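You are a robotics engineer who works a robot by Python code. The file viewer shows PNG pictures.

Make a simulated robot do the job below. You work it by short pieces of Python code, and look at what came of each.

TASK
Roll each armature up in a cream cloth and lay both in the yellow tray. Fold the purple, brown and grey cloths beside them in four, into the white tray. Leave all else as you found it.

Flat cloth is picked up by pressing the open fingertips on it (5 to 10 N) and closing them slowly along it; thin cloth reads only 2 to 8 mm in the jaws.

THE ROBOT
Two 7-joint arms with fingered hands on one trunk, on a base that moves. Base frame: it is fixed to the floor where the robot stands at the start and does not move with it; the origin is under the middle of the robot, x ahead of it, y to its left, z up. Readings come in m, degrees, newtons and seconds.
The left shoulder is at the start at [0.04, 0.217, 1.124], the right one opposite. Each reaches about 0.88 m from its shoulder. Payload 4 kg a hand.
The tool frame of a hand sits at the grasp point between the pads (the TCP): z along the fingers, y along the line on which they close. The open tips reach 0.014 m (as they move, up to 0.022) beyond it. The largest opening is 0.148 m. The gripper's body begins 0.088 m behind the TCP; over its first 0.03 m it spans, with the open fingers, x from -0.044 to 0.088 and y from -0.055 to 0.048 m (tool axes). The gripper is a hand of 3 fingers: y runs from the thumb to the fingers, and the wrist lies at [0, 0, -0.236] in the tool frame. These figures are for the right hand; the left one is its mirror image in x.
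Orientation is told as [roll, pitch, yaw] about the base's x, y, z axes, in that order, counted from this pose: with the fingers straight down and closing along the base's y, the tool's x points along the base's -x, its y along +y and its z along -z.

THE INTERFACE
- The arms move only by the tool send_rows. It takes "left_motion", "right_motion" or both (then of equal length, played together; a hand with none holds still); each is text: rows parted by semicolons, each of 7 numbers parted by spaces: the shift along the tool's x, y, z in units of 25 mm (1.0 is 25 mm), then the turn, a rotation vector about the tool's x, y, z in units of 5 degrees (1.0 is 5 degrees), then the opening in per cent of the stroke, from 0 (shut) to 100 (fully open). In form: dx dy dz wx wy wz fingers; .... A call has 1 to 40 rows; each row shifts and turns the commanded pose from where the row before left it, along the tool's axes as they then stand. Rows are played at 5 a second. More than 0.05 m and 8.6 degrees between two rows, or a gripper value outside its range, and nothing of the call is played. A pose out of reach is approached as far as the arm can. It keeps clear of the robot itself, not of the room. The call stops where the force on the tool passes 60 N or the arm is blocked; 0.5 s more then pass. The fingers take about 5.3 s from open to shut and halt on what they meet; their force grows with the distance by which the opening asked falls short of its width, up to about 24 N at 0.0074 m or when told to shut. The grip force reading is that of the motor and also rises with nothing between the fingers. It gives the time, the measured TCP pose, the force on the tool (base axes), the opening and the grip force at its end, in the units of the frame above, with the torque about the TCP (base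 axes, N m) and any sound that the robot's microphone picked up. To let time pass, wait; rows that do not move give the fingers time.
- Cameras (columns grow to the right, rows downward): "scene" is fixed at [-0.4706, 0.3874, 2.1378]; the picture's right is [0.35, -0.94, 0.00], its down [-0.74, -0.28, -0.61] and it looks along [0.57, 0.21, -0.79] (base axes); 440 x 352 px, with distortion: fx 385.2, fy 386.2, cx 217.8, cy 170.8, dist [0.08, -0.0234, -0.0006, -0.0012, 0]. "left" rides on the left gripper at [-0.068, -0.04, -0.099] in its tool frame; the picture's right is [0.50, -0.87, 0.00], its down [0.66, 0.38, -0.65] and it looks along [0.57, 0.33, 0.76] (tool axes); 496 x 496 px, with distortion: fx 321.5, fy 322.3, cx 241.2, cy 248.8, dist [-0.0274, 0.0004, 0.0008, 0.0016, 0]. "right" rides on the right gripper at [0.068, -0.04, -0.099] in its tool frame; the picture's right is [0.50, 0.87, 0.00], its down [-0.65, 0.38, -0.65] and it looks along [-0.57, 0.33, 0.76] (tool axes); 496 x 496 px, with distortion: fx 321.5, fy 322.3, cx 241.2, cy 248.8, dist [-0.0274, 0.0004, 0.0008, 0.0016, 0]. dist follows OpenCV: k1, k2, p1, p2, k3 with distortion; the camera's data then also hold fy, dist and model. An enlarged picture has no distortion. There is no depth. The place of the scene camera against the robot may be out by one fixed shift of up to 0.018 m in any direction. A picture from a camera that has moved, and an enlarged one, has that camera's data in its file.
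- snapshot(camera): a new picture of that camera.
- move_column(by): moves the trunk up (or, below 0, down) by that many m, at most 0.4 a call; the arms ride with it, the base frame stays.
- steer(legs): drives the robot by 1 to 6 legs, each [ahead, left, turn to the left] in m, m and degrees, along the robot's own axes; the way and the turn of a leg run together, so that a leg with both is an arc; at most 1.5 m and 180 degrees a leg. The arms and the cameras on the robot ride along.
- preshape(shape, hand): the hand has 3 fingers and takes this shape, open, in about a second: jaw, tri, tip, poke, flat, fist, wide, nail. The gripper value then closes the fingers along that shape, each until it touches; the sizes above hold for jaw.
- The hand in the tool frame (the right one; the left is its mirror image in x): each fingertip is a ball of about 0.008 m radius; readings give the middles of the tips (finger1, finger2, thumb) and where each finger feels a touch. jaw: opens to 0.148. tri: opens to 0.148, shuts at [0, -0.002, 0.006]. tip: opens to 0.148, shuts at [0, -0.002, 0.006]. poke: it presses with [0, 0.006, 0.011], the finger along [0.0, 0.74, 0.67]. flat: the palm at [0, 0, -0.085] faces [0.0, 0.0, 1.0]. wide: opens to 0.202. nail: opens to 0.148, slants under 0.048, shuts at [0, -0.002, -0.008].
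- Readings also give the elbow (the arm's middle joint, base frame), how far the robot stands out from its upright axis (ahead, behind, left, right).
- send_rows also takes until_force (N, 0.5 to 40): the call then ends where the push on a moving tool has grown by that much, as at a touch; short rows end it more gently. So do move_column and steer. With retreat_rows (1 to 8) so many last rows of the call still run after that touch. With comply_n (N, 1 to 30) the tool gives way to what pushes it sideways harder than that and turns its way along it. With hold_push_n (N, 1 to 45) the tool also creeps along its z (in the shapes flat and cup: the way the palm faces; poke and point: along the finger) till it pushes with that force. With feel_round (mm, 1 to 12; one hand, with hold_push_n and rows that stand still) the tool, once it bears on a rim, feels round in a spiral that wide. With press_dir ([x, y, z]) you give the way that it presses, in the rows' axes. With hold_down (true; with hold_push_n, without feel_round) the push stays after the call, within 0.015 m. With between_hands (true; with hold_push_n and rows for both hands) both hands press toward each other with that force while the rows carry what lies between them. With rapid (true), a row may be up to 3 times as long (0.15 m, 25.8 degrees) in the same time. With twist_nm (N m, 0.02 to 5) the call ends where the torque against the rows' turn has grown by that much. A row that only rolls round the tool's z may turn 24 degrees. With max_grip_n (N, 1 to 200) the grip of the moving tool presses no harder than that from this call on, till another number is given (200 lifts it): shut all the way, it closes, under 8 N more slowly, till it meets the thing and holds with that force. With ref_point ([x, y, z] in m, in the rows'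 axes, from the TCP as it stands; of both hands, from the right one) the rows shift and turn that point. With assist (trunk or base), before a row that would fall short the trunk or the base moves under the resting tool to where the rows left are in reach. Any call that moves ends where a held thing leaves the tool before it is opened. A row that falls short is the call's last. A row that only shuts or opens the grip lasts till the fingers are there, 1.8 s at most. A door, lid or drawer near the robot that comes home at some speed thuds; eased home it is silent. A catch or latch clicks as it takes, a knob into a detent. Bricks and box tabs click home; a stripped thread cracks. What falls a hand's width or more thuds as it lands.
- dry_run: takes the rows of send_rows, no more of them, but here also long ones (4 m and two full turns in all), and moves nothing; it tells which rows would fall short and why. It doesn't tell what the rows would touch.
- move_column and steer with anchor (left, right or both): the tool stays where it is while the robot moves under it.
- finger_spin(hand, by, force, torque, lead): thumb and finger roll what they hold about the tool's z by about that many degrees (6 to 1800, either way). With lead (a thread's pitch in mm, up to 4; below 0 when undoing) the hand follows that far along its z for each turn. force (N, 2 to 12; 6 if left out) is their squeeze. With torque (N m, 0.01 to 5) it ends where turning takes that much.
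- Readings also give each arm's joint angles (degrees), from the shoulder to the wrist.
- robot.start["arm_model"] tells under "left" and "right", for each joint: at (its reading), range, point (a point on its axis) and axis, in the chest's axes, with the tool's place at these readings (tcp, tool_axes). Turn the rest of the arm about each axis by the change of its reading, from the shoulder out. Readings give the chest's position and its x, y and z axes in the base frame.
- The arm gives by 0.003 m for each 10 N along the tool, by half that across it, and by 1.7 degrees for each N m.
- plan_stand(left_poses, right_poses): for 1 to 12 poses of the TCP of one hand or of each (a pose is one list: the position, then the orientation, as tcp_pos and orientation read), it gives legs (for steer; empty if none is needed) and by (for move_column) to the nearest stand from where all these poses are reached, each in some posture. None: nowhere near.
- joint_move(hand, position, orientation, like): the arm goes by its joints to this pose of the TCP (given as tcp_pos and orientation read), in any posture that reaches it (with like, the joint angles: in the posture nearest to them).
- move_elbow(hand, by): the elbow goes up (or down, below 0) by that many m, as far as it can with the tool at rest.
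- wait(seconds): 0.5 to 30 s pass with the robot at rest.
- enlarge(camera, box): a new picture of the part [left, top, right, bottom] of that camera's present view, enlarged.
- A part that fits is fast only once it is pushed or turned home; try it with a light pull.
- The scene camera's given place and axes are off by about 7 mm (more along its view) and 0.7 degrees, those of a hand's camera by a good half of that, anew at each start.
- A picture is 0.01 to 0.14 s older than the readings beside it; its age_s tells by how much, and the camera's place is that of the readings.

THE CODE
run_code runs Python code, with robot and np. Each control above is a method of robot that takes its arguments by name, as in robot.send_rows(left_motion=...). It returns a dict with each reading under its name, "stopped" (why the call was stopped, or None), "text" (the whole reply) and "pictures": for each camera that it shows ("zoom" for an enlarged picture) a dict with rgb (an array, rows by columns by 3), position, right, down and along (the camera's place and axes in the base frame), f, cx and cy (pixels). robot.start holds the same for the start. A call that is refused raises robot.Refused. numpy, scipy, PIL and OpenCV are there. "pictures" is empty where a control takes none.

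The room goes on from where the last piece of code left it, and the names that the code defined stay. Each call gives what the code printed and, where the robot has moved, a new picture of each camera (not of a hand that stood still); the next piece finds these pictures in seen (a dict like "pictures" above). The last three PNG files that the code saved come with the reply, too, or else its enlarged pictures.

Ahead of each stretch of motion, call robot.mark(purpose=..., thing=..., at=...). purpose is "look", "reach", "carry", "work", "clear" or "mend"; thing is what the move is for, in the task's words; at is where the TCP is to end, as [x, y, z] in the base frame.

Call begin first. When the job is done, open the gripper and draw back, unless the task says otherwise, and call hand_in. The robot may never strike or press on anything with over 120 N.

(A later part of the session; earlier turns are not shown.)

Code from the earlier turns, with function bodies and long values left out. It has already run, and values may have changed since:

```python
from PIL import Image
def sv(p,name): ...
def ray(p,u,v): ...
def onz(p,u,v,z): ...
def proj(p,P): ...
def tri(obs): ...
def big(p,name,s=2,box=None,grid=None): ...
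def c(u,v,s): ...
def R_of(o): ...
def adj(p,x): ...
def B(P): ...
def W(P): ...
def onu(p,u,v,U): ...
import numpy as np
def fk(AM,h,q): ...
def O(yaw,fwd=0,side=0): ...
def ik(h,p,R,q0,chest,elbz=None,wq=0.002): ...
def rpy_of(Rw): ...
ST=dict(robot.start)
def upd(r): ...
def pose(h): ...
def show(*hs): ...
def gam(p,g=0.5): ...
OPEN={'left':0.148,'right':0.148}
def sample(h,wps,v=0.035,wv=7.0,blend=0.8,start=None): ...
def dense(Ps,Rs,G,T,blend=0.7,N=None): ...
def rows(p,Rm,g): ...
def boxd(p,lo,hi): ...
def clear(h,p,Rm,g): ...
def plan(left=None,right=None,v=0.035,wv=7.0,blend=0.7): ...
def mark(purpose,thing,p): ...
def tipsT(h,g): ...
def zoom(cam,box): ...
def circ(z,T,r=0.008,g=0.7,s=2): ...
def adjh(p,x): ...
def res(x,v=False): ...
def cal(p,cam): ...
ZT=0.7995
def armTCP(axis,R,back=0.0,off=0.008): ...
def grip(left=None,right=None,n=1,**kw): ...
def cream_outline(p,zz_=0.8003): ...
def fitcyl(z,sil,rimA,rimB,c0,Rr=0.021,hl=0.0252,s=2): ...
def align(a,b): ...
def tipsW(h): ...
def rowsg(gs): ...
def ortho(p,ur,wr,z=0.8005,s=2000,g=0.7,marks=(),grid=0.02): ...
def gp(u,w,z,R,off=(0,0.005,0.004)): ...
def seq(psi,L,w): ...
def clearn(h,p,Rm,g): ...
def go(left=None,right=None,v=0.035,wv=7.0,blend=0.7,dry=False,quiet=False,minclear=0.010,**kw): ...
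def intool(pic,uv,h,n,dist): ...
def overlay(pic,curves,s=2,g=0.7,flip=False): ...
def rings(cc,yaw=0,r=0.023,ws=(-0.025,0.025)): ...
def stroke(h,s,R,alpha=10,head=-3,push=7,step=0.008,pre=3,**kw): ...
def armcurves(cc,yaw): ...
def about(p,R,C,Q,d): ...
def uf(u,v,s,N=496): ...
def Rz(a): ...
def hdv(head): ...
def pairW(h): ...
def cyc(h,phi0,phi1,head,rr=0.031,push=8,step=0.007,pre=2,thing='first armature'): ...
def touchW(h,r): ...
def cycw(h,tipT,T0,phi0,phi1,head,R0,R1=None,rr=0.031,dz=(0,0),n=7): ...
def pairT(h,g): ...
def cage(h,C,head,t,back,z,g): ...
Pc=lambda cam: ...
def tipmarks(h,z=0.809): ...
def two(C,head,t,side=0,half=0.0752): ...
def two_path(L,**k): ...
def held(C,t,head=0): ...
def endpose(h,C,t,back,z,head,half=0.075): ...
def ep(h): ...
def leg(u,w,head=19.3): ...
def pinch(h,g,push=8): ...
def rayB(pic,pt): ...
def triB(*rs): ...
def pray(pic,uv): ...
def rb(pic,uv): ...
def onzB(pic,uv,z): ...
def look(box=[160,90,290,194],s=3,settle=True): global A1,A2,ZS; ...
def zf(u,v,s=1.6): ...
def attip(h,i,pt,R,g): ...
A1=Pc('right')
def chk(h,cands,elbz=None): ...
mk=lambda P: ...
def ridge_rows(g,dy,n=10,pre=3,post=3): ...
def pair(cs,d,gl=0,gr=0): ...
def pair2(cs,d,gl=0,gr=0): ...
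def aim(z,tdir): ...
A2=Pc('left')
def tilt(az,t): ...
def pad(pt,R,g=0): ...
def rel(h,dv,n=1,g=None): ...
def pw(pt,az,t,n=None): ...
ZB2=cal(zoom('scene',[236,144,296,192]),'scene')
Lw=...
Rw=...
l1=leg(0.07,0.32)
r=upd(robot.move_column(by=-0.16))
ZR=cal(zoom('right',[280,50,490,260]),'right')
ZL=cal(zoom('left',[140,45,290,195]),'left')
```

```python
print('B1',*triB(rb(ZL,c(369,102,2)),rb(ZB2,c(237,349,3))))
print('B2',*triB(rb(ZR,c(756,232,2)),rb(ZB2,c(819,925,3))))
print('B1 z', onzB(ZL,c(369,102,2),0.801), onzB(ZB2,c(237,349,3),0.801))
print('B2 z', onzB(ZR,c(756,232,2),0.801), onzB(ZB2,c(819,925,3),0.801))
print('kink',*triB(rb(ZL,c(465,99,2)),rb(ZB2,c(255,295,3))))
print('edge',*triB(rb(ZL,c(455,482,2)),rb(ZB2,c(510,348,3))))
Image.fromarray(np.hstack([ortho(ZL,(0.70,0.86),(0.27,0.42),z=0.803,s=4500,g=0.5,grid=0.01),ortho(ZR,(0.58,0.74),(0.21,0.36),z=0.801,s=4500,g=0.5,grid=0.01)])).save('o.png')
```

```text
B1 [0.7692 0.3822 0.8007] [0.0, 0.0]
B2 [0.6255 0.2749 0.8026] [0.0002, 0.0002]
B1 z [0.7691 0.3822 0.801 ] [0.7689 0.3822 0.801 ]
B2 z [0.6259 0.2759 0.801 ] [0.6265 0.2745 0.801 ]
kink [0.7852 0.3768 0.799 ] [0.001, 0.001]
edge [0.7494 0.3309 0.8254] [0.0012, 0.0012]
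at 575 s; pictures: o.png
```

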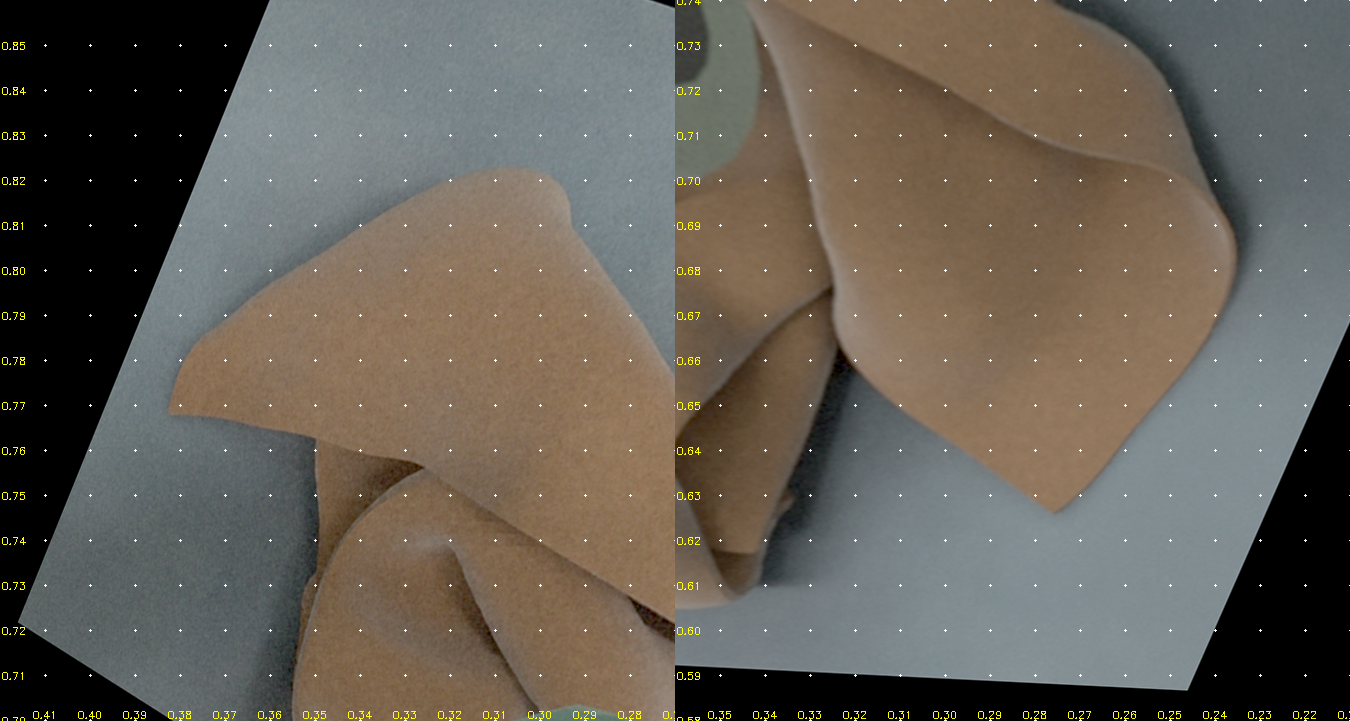

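```python
pL=np.array([0.774,0.370,ZT+0.015]); pR=np.array([0.644,0.275,ZT+0.015])
Lw=[([0.745,0.375,0.95],O(-215,10),0.04),(pL+[0,0,0.045],O(-200),0.038)]
Rw=[([0.645,0.25,0.95],O(30,8),0.04),(pR+[0,0,0.045],O(30),0.04)]
chk('left',[x[:2] for x in Lw]+[(pL,O(-200))]); chk('right',[x[:2] for x in Rw]+[(pR,O(30))])
mark('reach','brown cloth',pL)
r=go(left=Lw,right=Rw)
print([r[k] for k in r if 'reach' in k]); show()
A1=Pc('right'); A2=Pc('left')
def tipsat(h,p,R,g): return [np.array(p)+R@t-[0,0,0.008] for t in tipsT(h,g)]
Image.fromarray(np.hstack([overlay(A2,tipsat('left',pL,O(-200),0.038),1.6,0.5,True),overlay(A1,tipsat('right',pR,O(30),0.04),1.6,0.5,True)])).save('a.png')
```

```text
left [0.745 0.375 0.95 ] q [  80.   25.  -69.   89.  117. -126.  -22.] err 0.000 elb [0.55 0.59 1.11]
left [0.774 0.37  0.86 ] q [  74.   17.  -69.   65.  111. -121.  -25.] err 0.000 elb [0.56 0.54 1.07]
left [0.774 0.37  0.814] q [  70.   16.  -69.   62.  104. -115.  -30.] err 0.000 elb [0.55 0.54 1.04]
right [0.645 0.25  0.95 ] q [ 111.   10. -113.  101.  123.  -80.  -11.] err 0.000 elb [ 0.55 -0.01  1.28]
right [0.644 0.275 0.86 ] q [  99.    5. -115.   90.  122.  -79.  -17.] err 0.000 elb [0.57 0.03 1.2 ]
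right [0.644 0.275 0.814] q [  94.    4. -116.   88.  117.  -76.  -17.] err 0.000 elb [0.58 0.03 1.17]
left 12 rows shelf 0.154 body-table 0.120 tips-table 0.046
right 12 rows shelf 0.291 body-table 0.120 tips-table 0.046
[]
t 578.8 stopped None base [0.1727 0.2491] 19.5 chest z 1.1534
left [0.7742 0.3706 0.8584] rpy [ -0.1   0.1 159.9] F [0.1 0.2 0.9] w 0.0384 g 0.1 q [  75.   18.  -70.   68.  112. -121.  -23.] elb [0.56 0.55 1.07]
right [0.6454 0.2746 0.8584] rpy [ 0.2  0.  30.2] F [-0.1 -0.2 -0.1] w 0.0391 g 0.1 q [ 100.    6. -115.   91.  122.  -78.  -16.] elb [0.57 0.02 1.2 ]
at 579 s; pictures: scene, right, left, a.png
```

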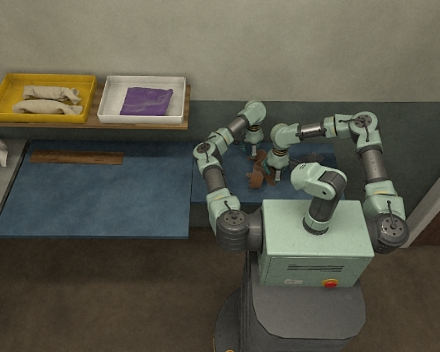

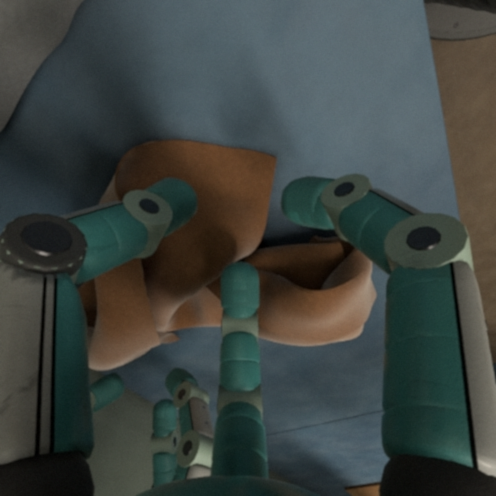

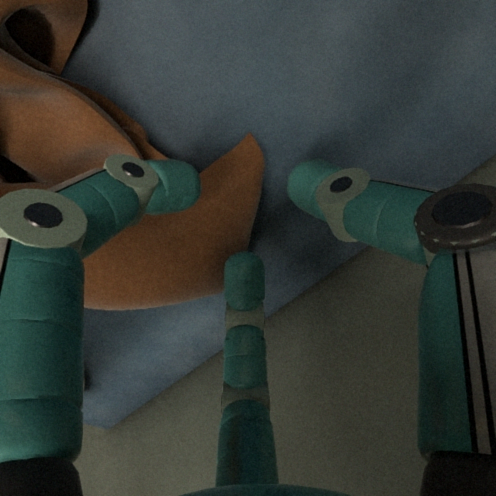

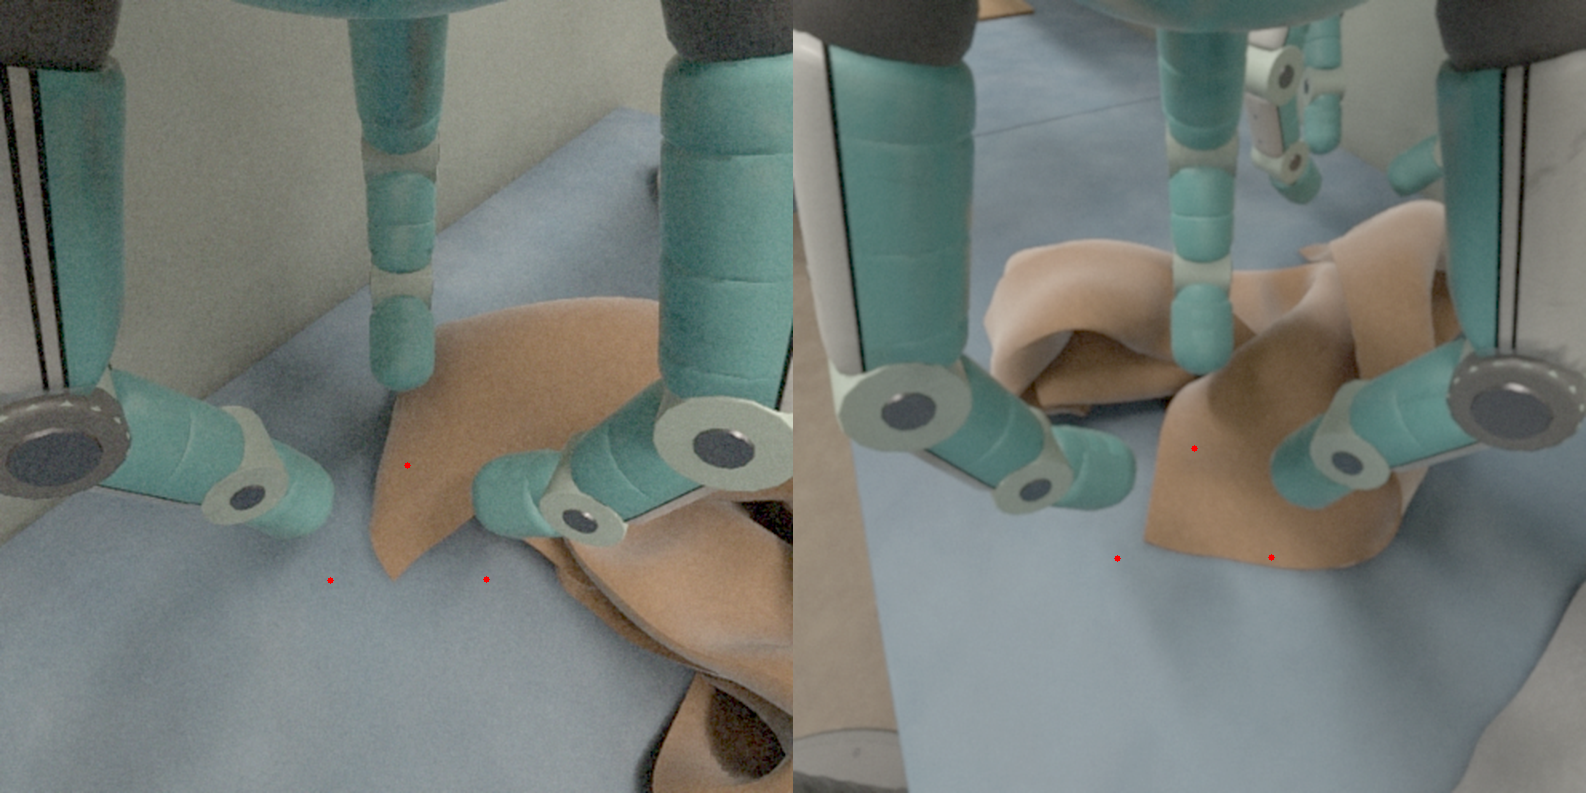

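```python
pR=np.array([0.644,0.276,ZT+0.015]); pL=np.array([0.774,0.369,ZT+0.015])
mark('reach','brown cloth',pL)
r=go(left=[(pL,O(-200),0.038,3)],right=[(pR,O(30),0.04,3)])
mark('work','brown cloth',pL)
r=upd(robot.send_rows(left_motion=rowsg([0.038]*2+[0]*2),right_motion=rowsg([0.04]*2+[0]*2),hold_push_n=8)); OPEN['left']=OPEN['right']=0
show(); look([220,120,300,184],settle=False)
print(np.round(ST['left_fingertips'],4),np.round(ST['right_fingertips'],4))
```

```text
left 6 rows shelf 0.196 body-table 0.075 tips-table 0.001
right 6 rows shelf 0.292 body-table 0.075 tips-table 0.001
t 583.5 stopped None base [0.1728 0.2492] 19.5 chest z 1.1534
left [0.7744 0.3695 0.8164] rpy [ -0.1   0.2 159.8] F [-2.   0.8  8. ] w 0.0 g 23.8 q [  70.   16.  -69.   64.  105. -116.  -28.] elb [0.55 0.54 1.04]
right [0.644  0.2769 0.8155] rpy [-0.4 -0.1 29.8] F [-0.2  0.2  6.3] w 0.0009 g 23.7 q [  95.    4. -116.   89.  116.  -76.  -16.] elb [0.58 0.03 1.17]
[[-0.0049  0.0064  0.0065]
 [ 0.008   0.0052  0.0018]
 [ 0.0001 -0.002   0.0058]] [[ 0.0092  0.0046  0.006 ]
 [-0.0061  0.0027  0.0048]
 [ 0.0001 -0.0066  0.0056]]
at 584 s; pictures: scene, right, left, a.png, z.png
```

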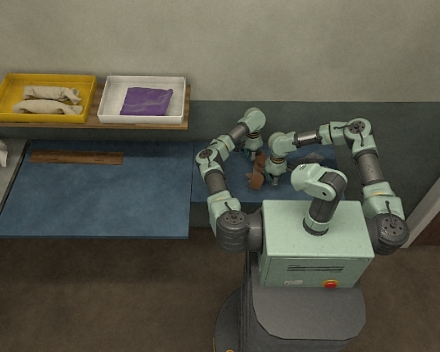

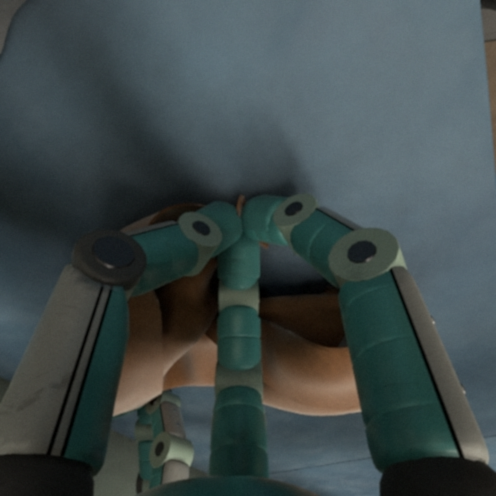

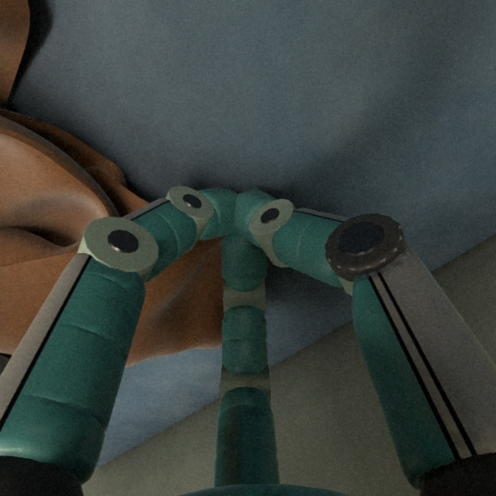

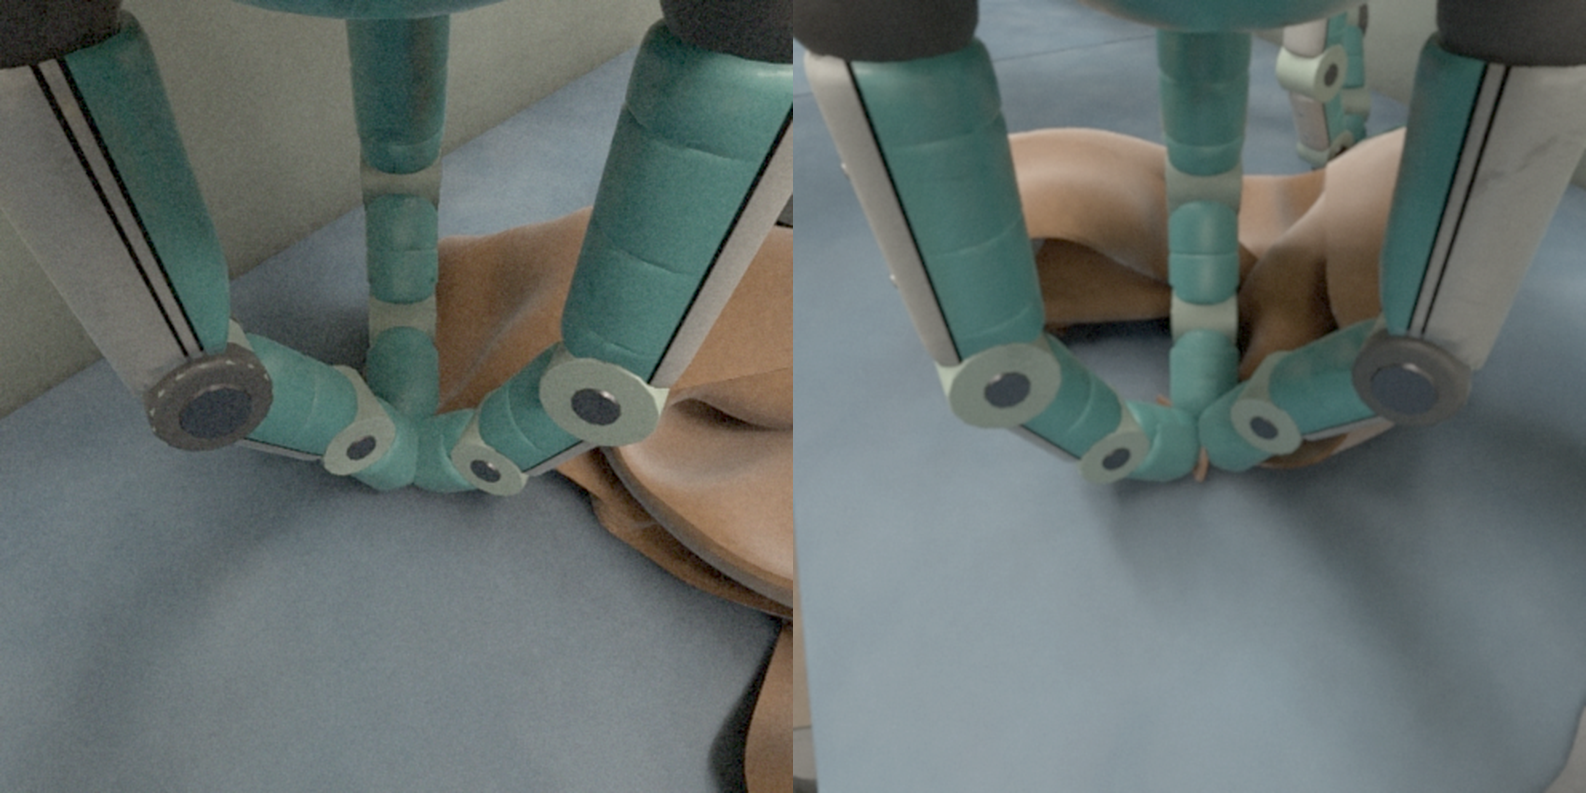

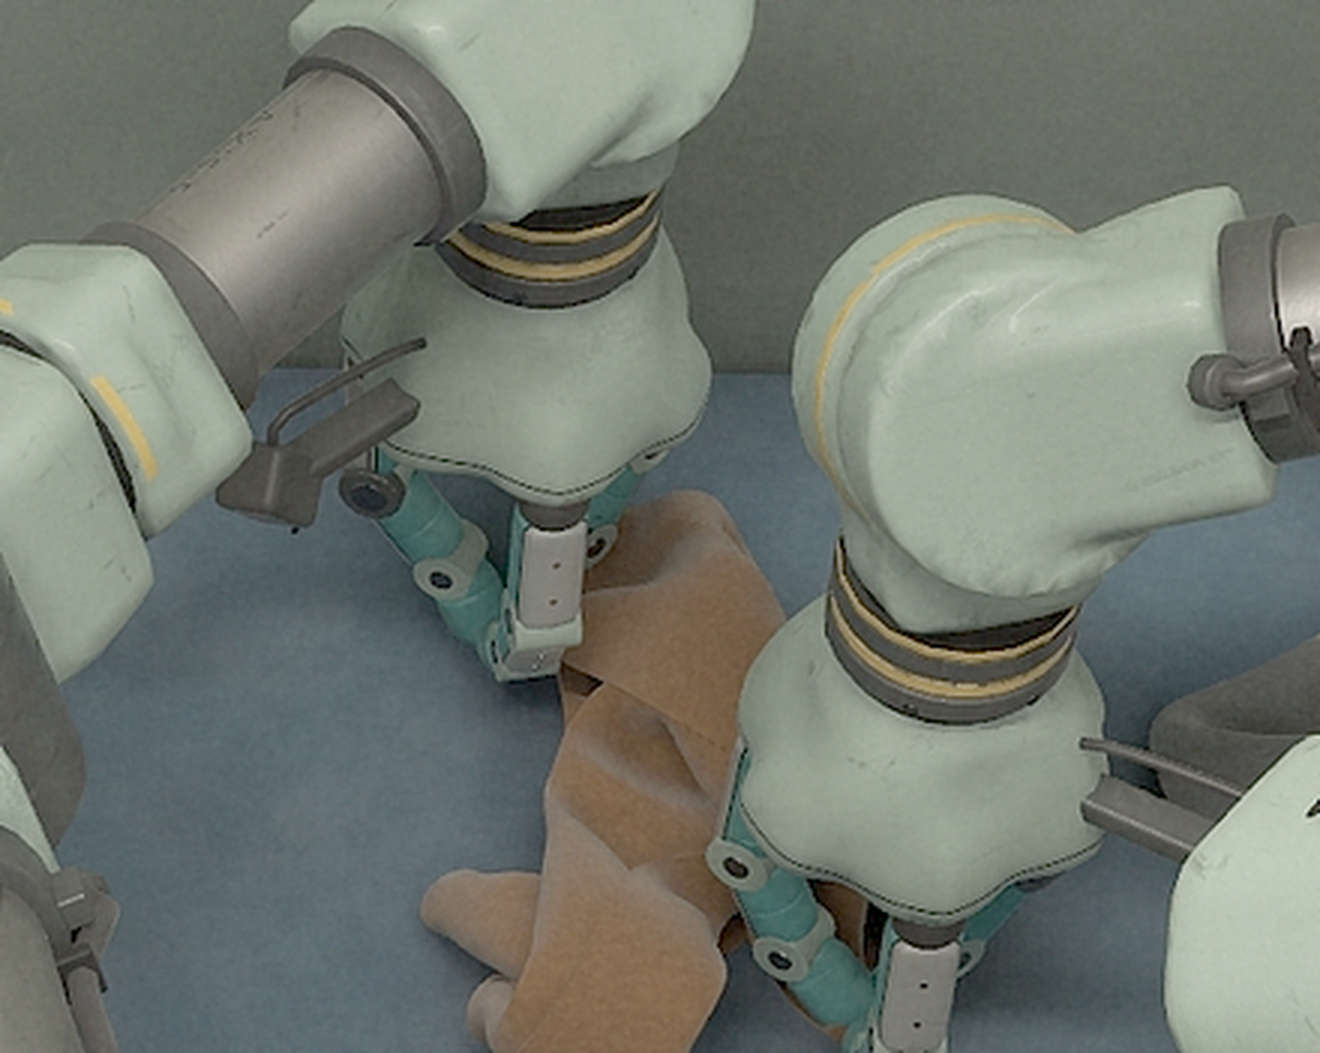

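```python
mark('carry','brown cloth',[0.75,0.385,0.89])
r=go(left=[([0.772,0.369,0.84],O(-200),0,2),([0.755,0.385,0.89],O(-200),0,3)],right=[([0.645,0.276,0.84],O(32),0,2),([0.655,0.255,0.89],O(50),0,3)])
show(); look([220,120,300,184],settle=False)
print(np.round(ST['left_fingertips'],4),np.round(ST['right_fingertips'],4))
```

```text
left 8 rows shelf 0.180 body-table 0.077 tips-table 0.003
right 8 rows shelf 0.293 body-table 0.076 tips-table 0.002
t 585.5 stopped None base [0.1727 0.2491] 19.5 chest z 1.1534
left [0.7551 0.3848 0.8867] rpy [  0.2  -0.4 160.3] F [ 0.2 -0.2  0.5] w 0.0 g 24.2 q [  78.   22.  -72.   75.  118. -124.  -17.] elb [0.55 0.58 1.09]
right [0.6555 0.2544 0.8869] rpy [ 0.3  0.  50. ] F [-0.7 -0.5 -0.8] w 0.0011 g 24.0 q [ 100.   10. -110.   92.  124.  -85.  -36.] elb [ 0.57 -0.    1.21]
[[-0.0043  0.006   0.0076]
 [ 0.008   0.0052  0.0018]
 [ 0.0001 -0.002   0.0058]] [[ 0.0092  0.0046  0.006 ]
 [-0.0061  0.0027  0.0048]
 [ 0.0001 -0.0066  0.0056]]
at 586 s; pictures: scene, right, left, a.png, z.png
```

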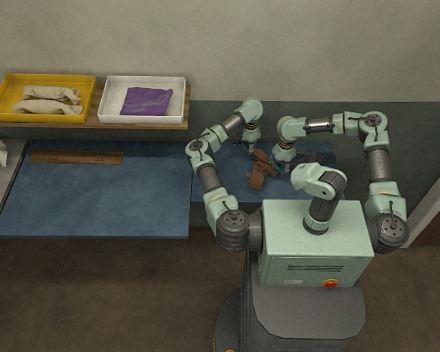

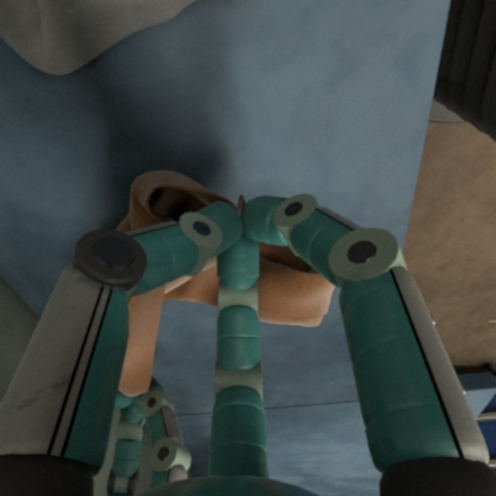

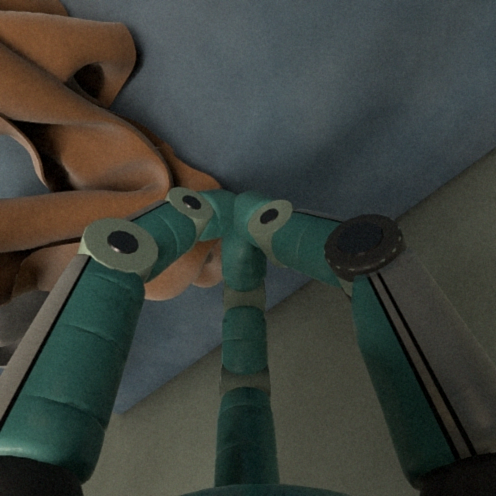

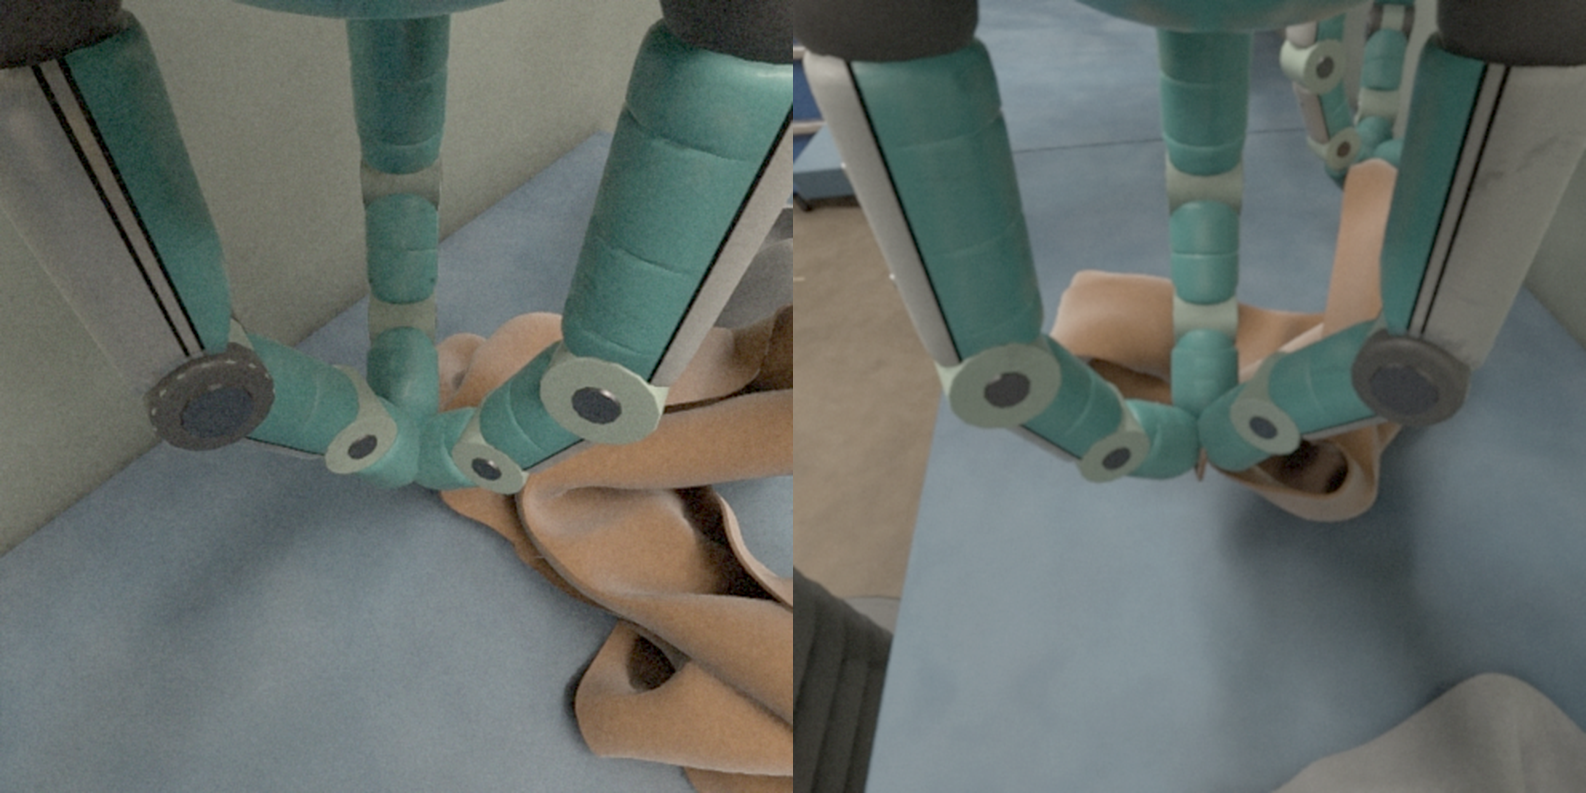

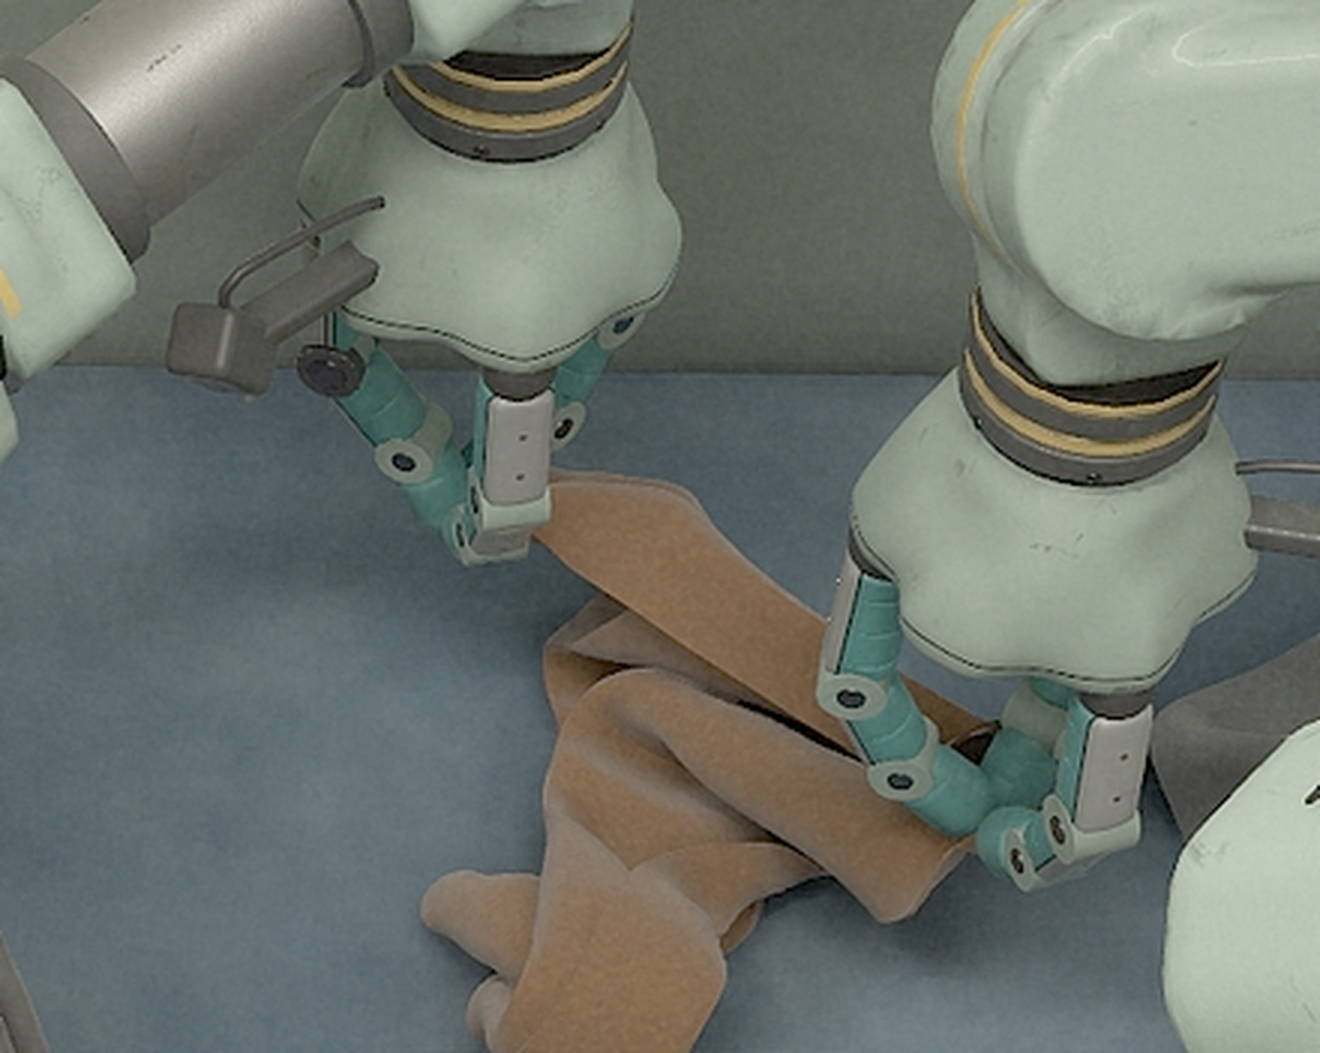

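```python
Lw=[([0.69,0.425,0.99],O(-205,4),0),([0.57,0.42,1.05],O(-210,8),0),([0.478,0.372,1.03],O(-212,5),0)]
Rw=[([0.64,0.228,0.99],O(85,4),0),([0.555,0.195,1.05],O(110,8),0),([0.478,0.140,1.03],O(120,5),0)]
chk('left',[x[:2] for x in Lw]); chk('right',[x[:2] for x in Rw])
D=go(left=Lw,right=Rw,dry=True,v=0.03)
```

```text
left [0.69  0.425 0.99 ] q [  90.   35.  -76.   98.  133. -127.   -8.] err 0.000 elb [0.52 0.65 1.16]
left [0.57 0.42 1.05] q [ 103.   42.  -79.  126.  144. -123.    7.] err 0.000 elb [0.49 0.69 1.23]
left [0.478 0.372 1.03 ] q [ 106.   34.  -80.  140.  145. -114.   23.] err 0.000 elb [0.51 0.64 1.25]
right [0.64  0.228 0.99 ] q [ 108.   16. -101.  100.  131.  -97.  -63.] err 0.000 elb [ 0.56 -0.04  1.26]
right [0.555 0.195 1.05 ] q [ 116.   23.  -94.  121.  137. -102.  -71.] err 0.000 elb [ 0.53 -0.08  1.3 ]
right [0.478 0.14  1.03 ] q [ 116.   31.  -92.  139.  139. -100.  -73.] err 0.000 elb [ 0.51 -0.13  1.29]
left 16 rows shelf 0.115 body-table 0.147 tips-table 0.073
right 16 rows shelf 0.311 body-table 0.147 tips-table 0.073
every row is in reach
left fingertips at the last pose, as now bent (base frame): [[0.324, 0.505, 1.021], [0.335, 0.503, 1.028], [0.329, 0.512, 1.023]]
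right fingertips at the last pose, as now bent (base frame): [[0.409, 0.281, 1.024], [0.398, 0.291, 1.024], [0.409, 0.295, 1.025]]
at 586 s; pictures: scene
```

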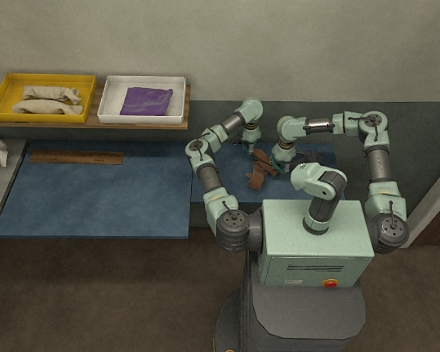

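```python
Lw[-1]=([0.485,0.372,1.03],O(-212,4),0); Rw[-1]=([0.485,0.140,1.03],O(120,4),0)
mark('carry','brown cloth',Lw[-1][0])
r=go(left=Lw,right=Rw,v=0.03)
print([r[k] for k in r if 'reach' in k])
show(); look([230,130,370,242])
print(np.round(ST['left_fingertips'],4),np.round(ST['right_fingertips'],4))
```

```text
left 15 rows shelf 0.115 body-table 0.147 tips-table 0.073
right 15 rows shelf 0.311 body-table 0.147 tips-table 0.073
[]
t 589.1 stopped None base [0.1727 0.2491] 19.5 chest z 1.1526
left [0.4848 0.371  1.0289] rpy [ -2.2   3.6 147.9] F [ 1.3 -1.2  0.6] w 0.0 g 24.0 q [ 105.   34.  -80.  139.  146. -115.   23.] elb [0.52 0.64 1.24]
right [0.4843 0.1388 1.0297] rpy [ -3.4   1.9 120.1] F [-0.4  1.1 -0.9] w 0.0009 g 24.1 q [ 116.   32.  -92.  138.  140. -100.  -75.] elb [ 0.5  -0.14  1.29]
[[-0.0042  0.007   0.0072]
 [ 0.0084  0.0048  0.0015]
 [ 0.0001 -0.002   0.0058]] [[ 0.0091  0.0049  0.0058]
 [-0.0059  0.0023  0.0048]
 [ 0.0001 -0.0066  0.0056]]
at 590 s; pictures: scene, right, left, a.png, z.png
```

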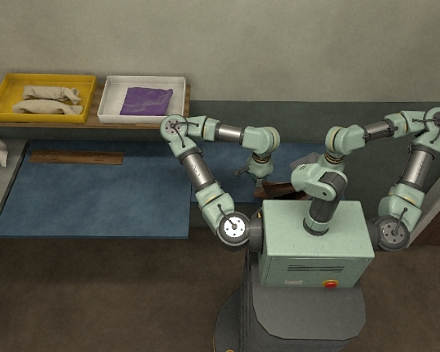

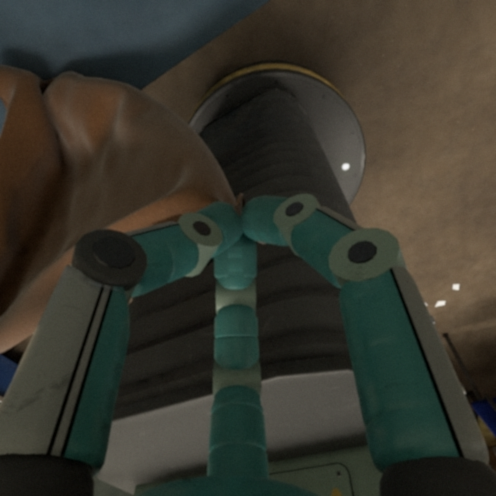

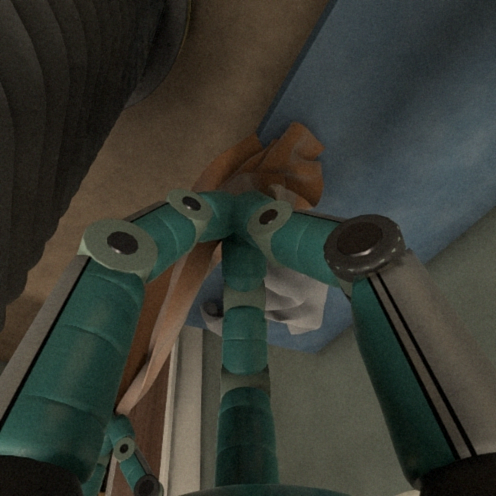

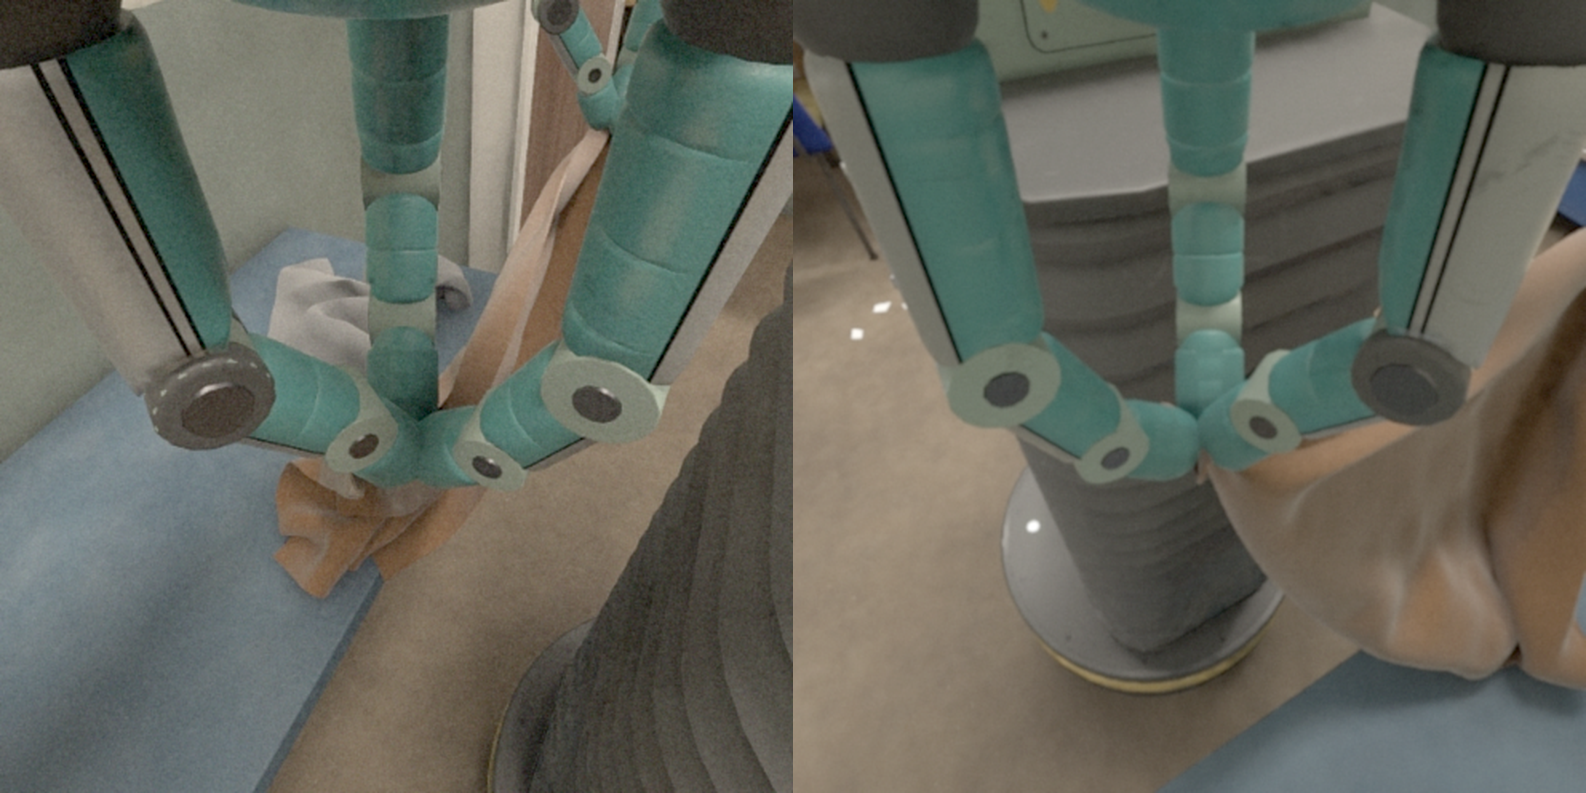

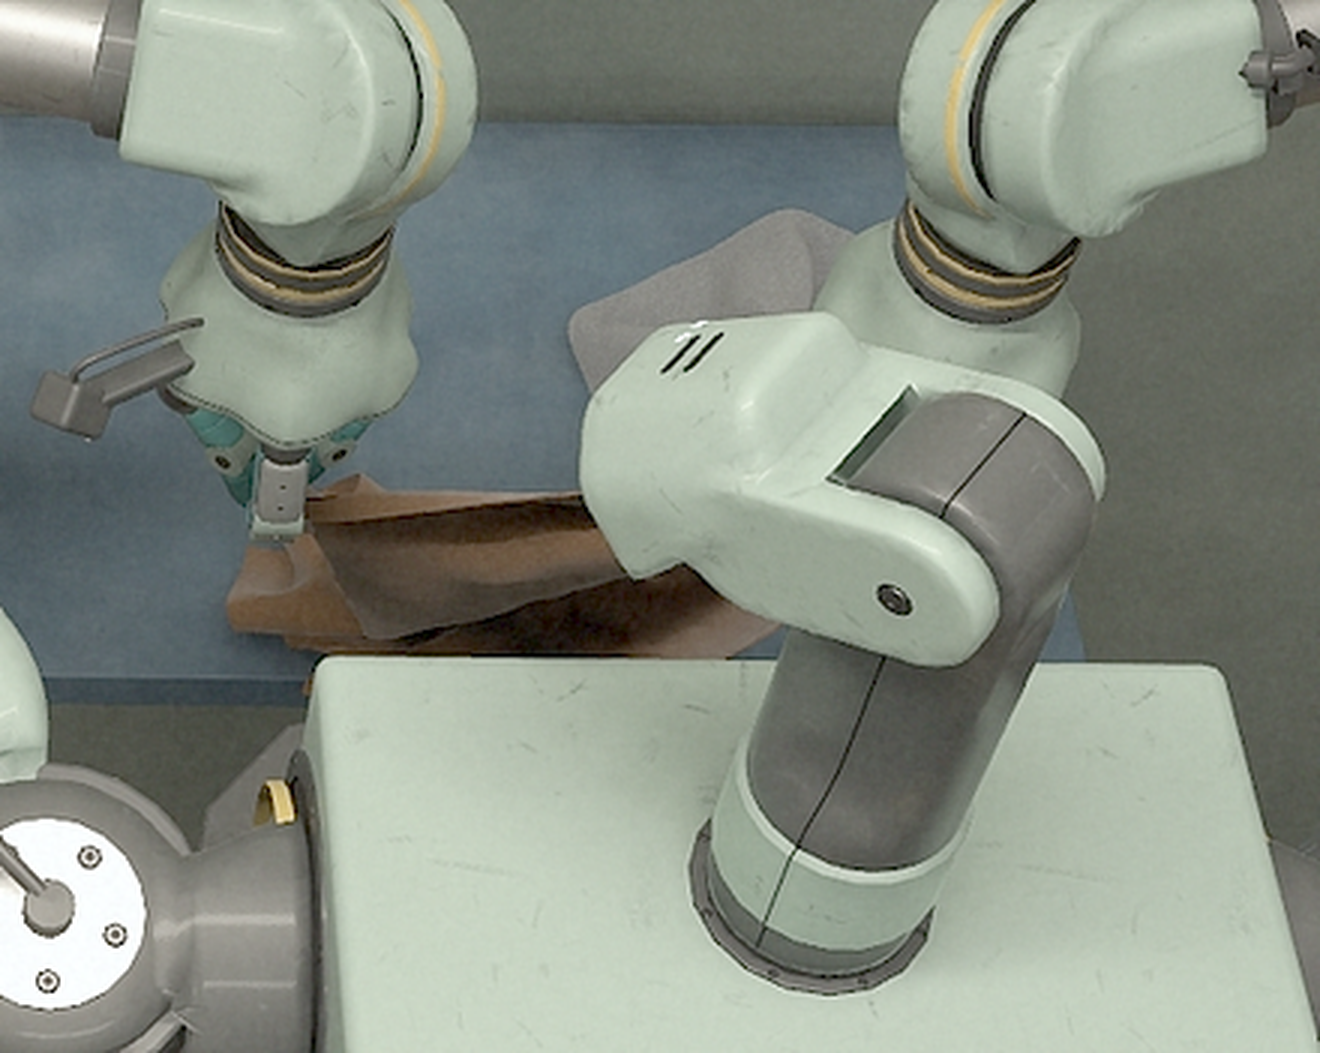

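```python
mark('carry','brown cloth',[0.35,0.91,1.03])
go(left=[([0.485,0.368,1.03],O(-212,4),0,1)],right=[([0.485,0.143,1.03],O(120,4),0,1)],blend=0.01)
l1=leg(0.015,0.33); 
r=upd(robot.steer(legs=[l1,[0.022,0.463,0]])); print(r['stopped'])
show(); look([60,130,200,242])
print(np.round(ST['left_fingertips'],4),np.round(ST['right_fingertips'],4))
```

```text
left 2 rows shelf 0.245 body-table 0.289 tips-table 0.215
right 2 rows shelf 0.450 body-table 0.290 tips-table 0.216
None
t 595.0 stopped None base [0.0346 0.7975] 19.3 chest z 1.1526
left [0.3525 0.9105 1.0305] rpy [ -2.3   3.3 147.4] F [0.8 0.1 0. ] w 0.0 g 23.9 q [ 105.   33.  -80.  139.  147. -115.   22.] elb [0.39 1.18 1.24]
right [0.3508 0.6844 1.03  ] rpy [ -3.7   2.1 119.2] F [-0.1  0.1 -0.3] w 0.0009 g 24.3 q [ 116.   31.  -92.  138.  140. -100.  -74.] elb [0.37 0.41 1.3 ]
[[-0.0042  0.007   0.0072]
 [ 0.0084  0.0048  0.0015]
 [ 0.0001 -0.002   0.0058]] [[ 0.0091  0.0049  0.0058]
 [-0.0059  0.0023  0.0048]
 [ 0.0001 -0.0066  0.0056]]
at 596 s; pictures: scene, right, left, a.png, z.png
```

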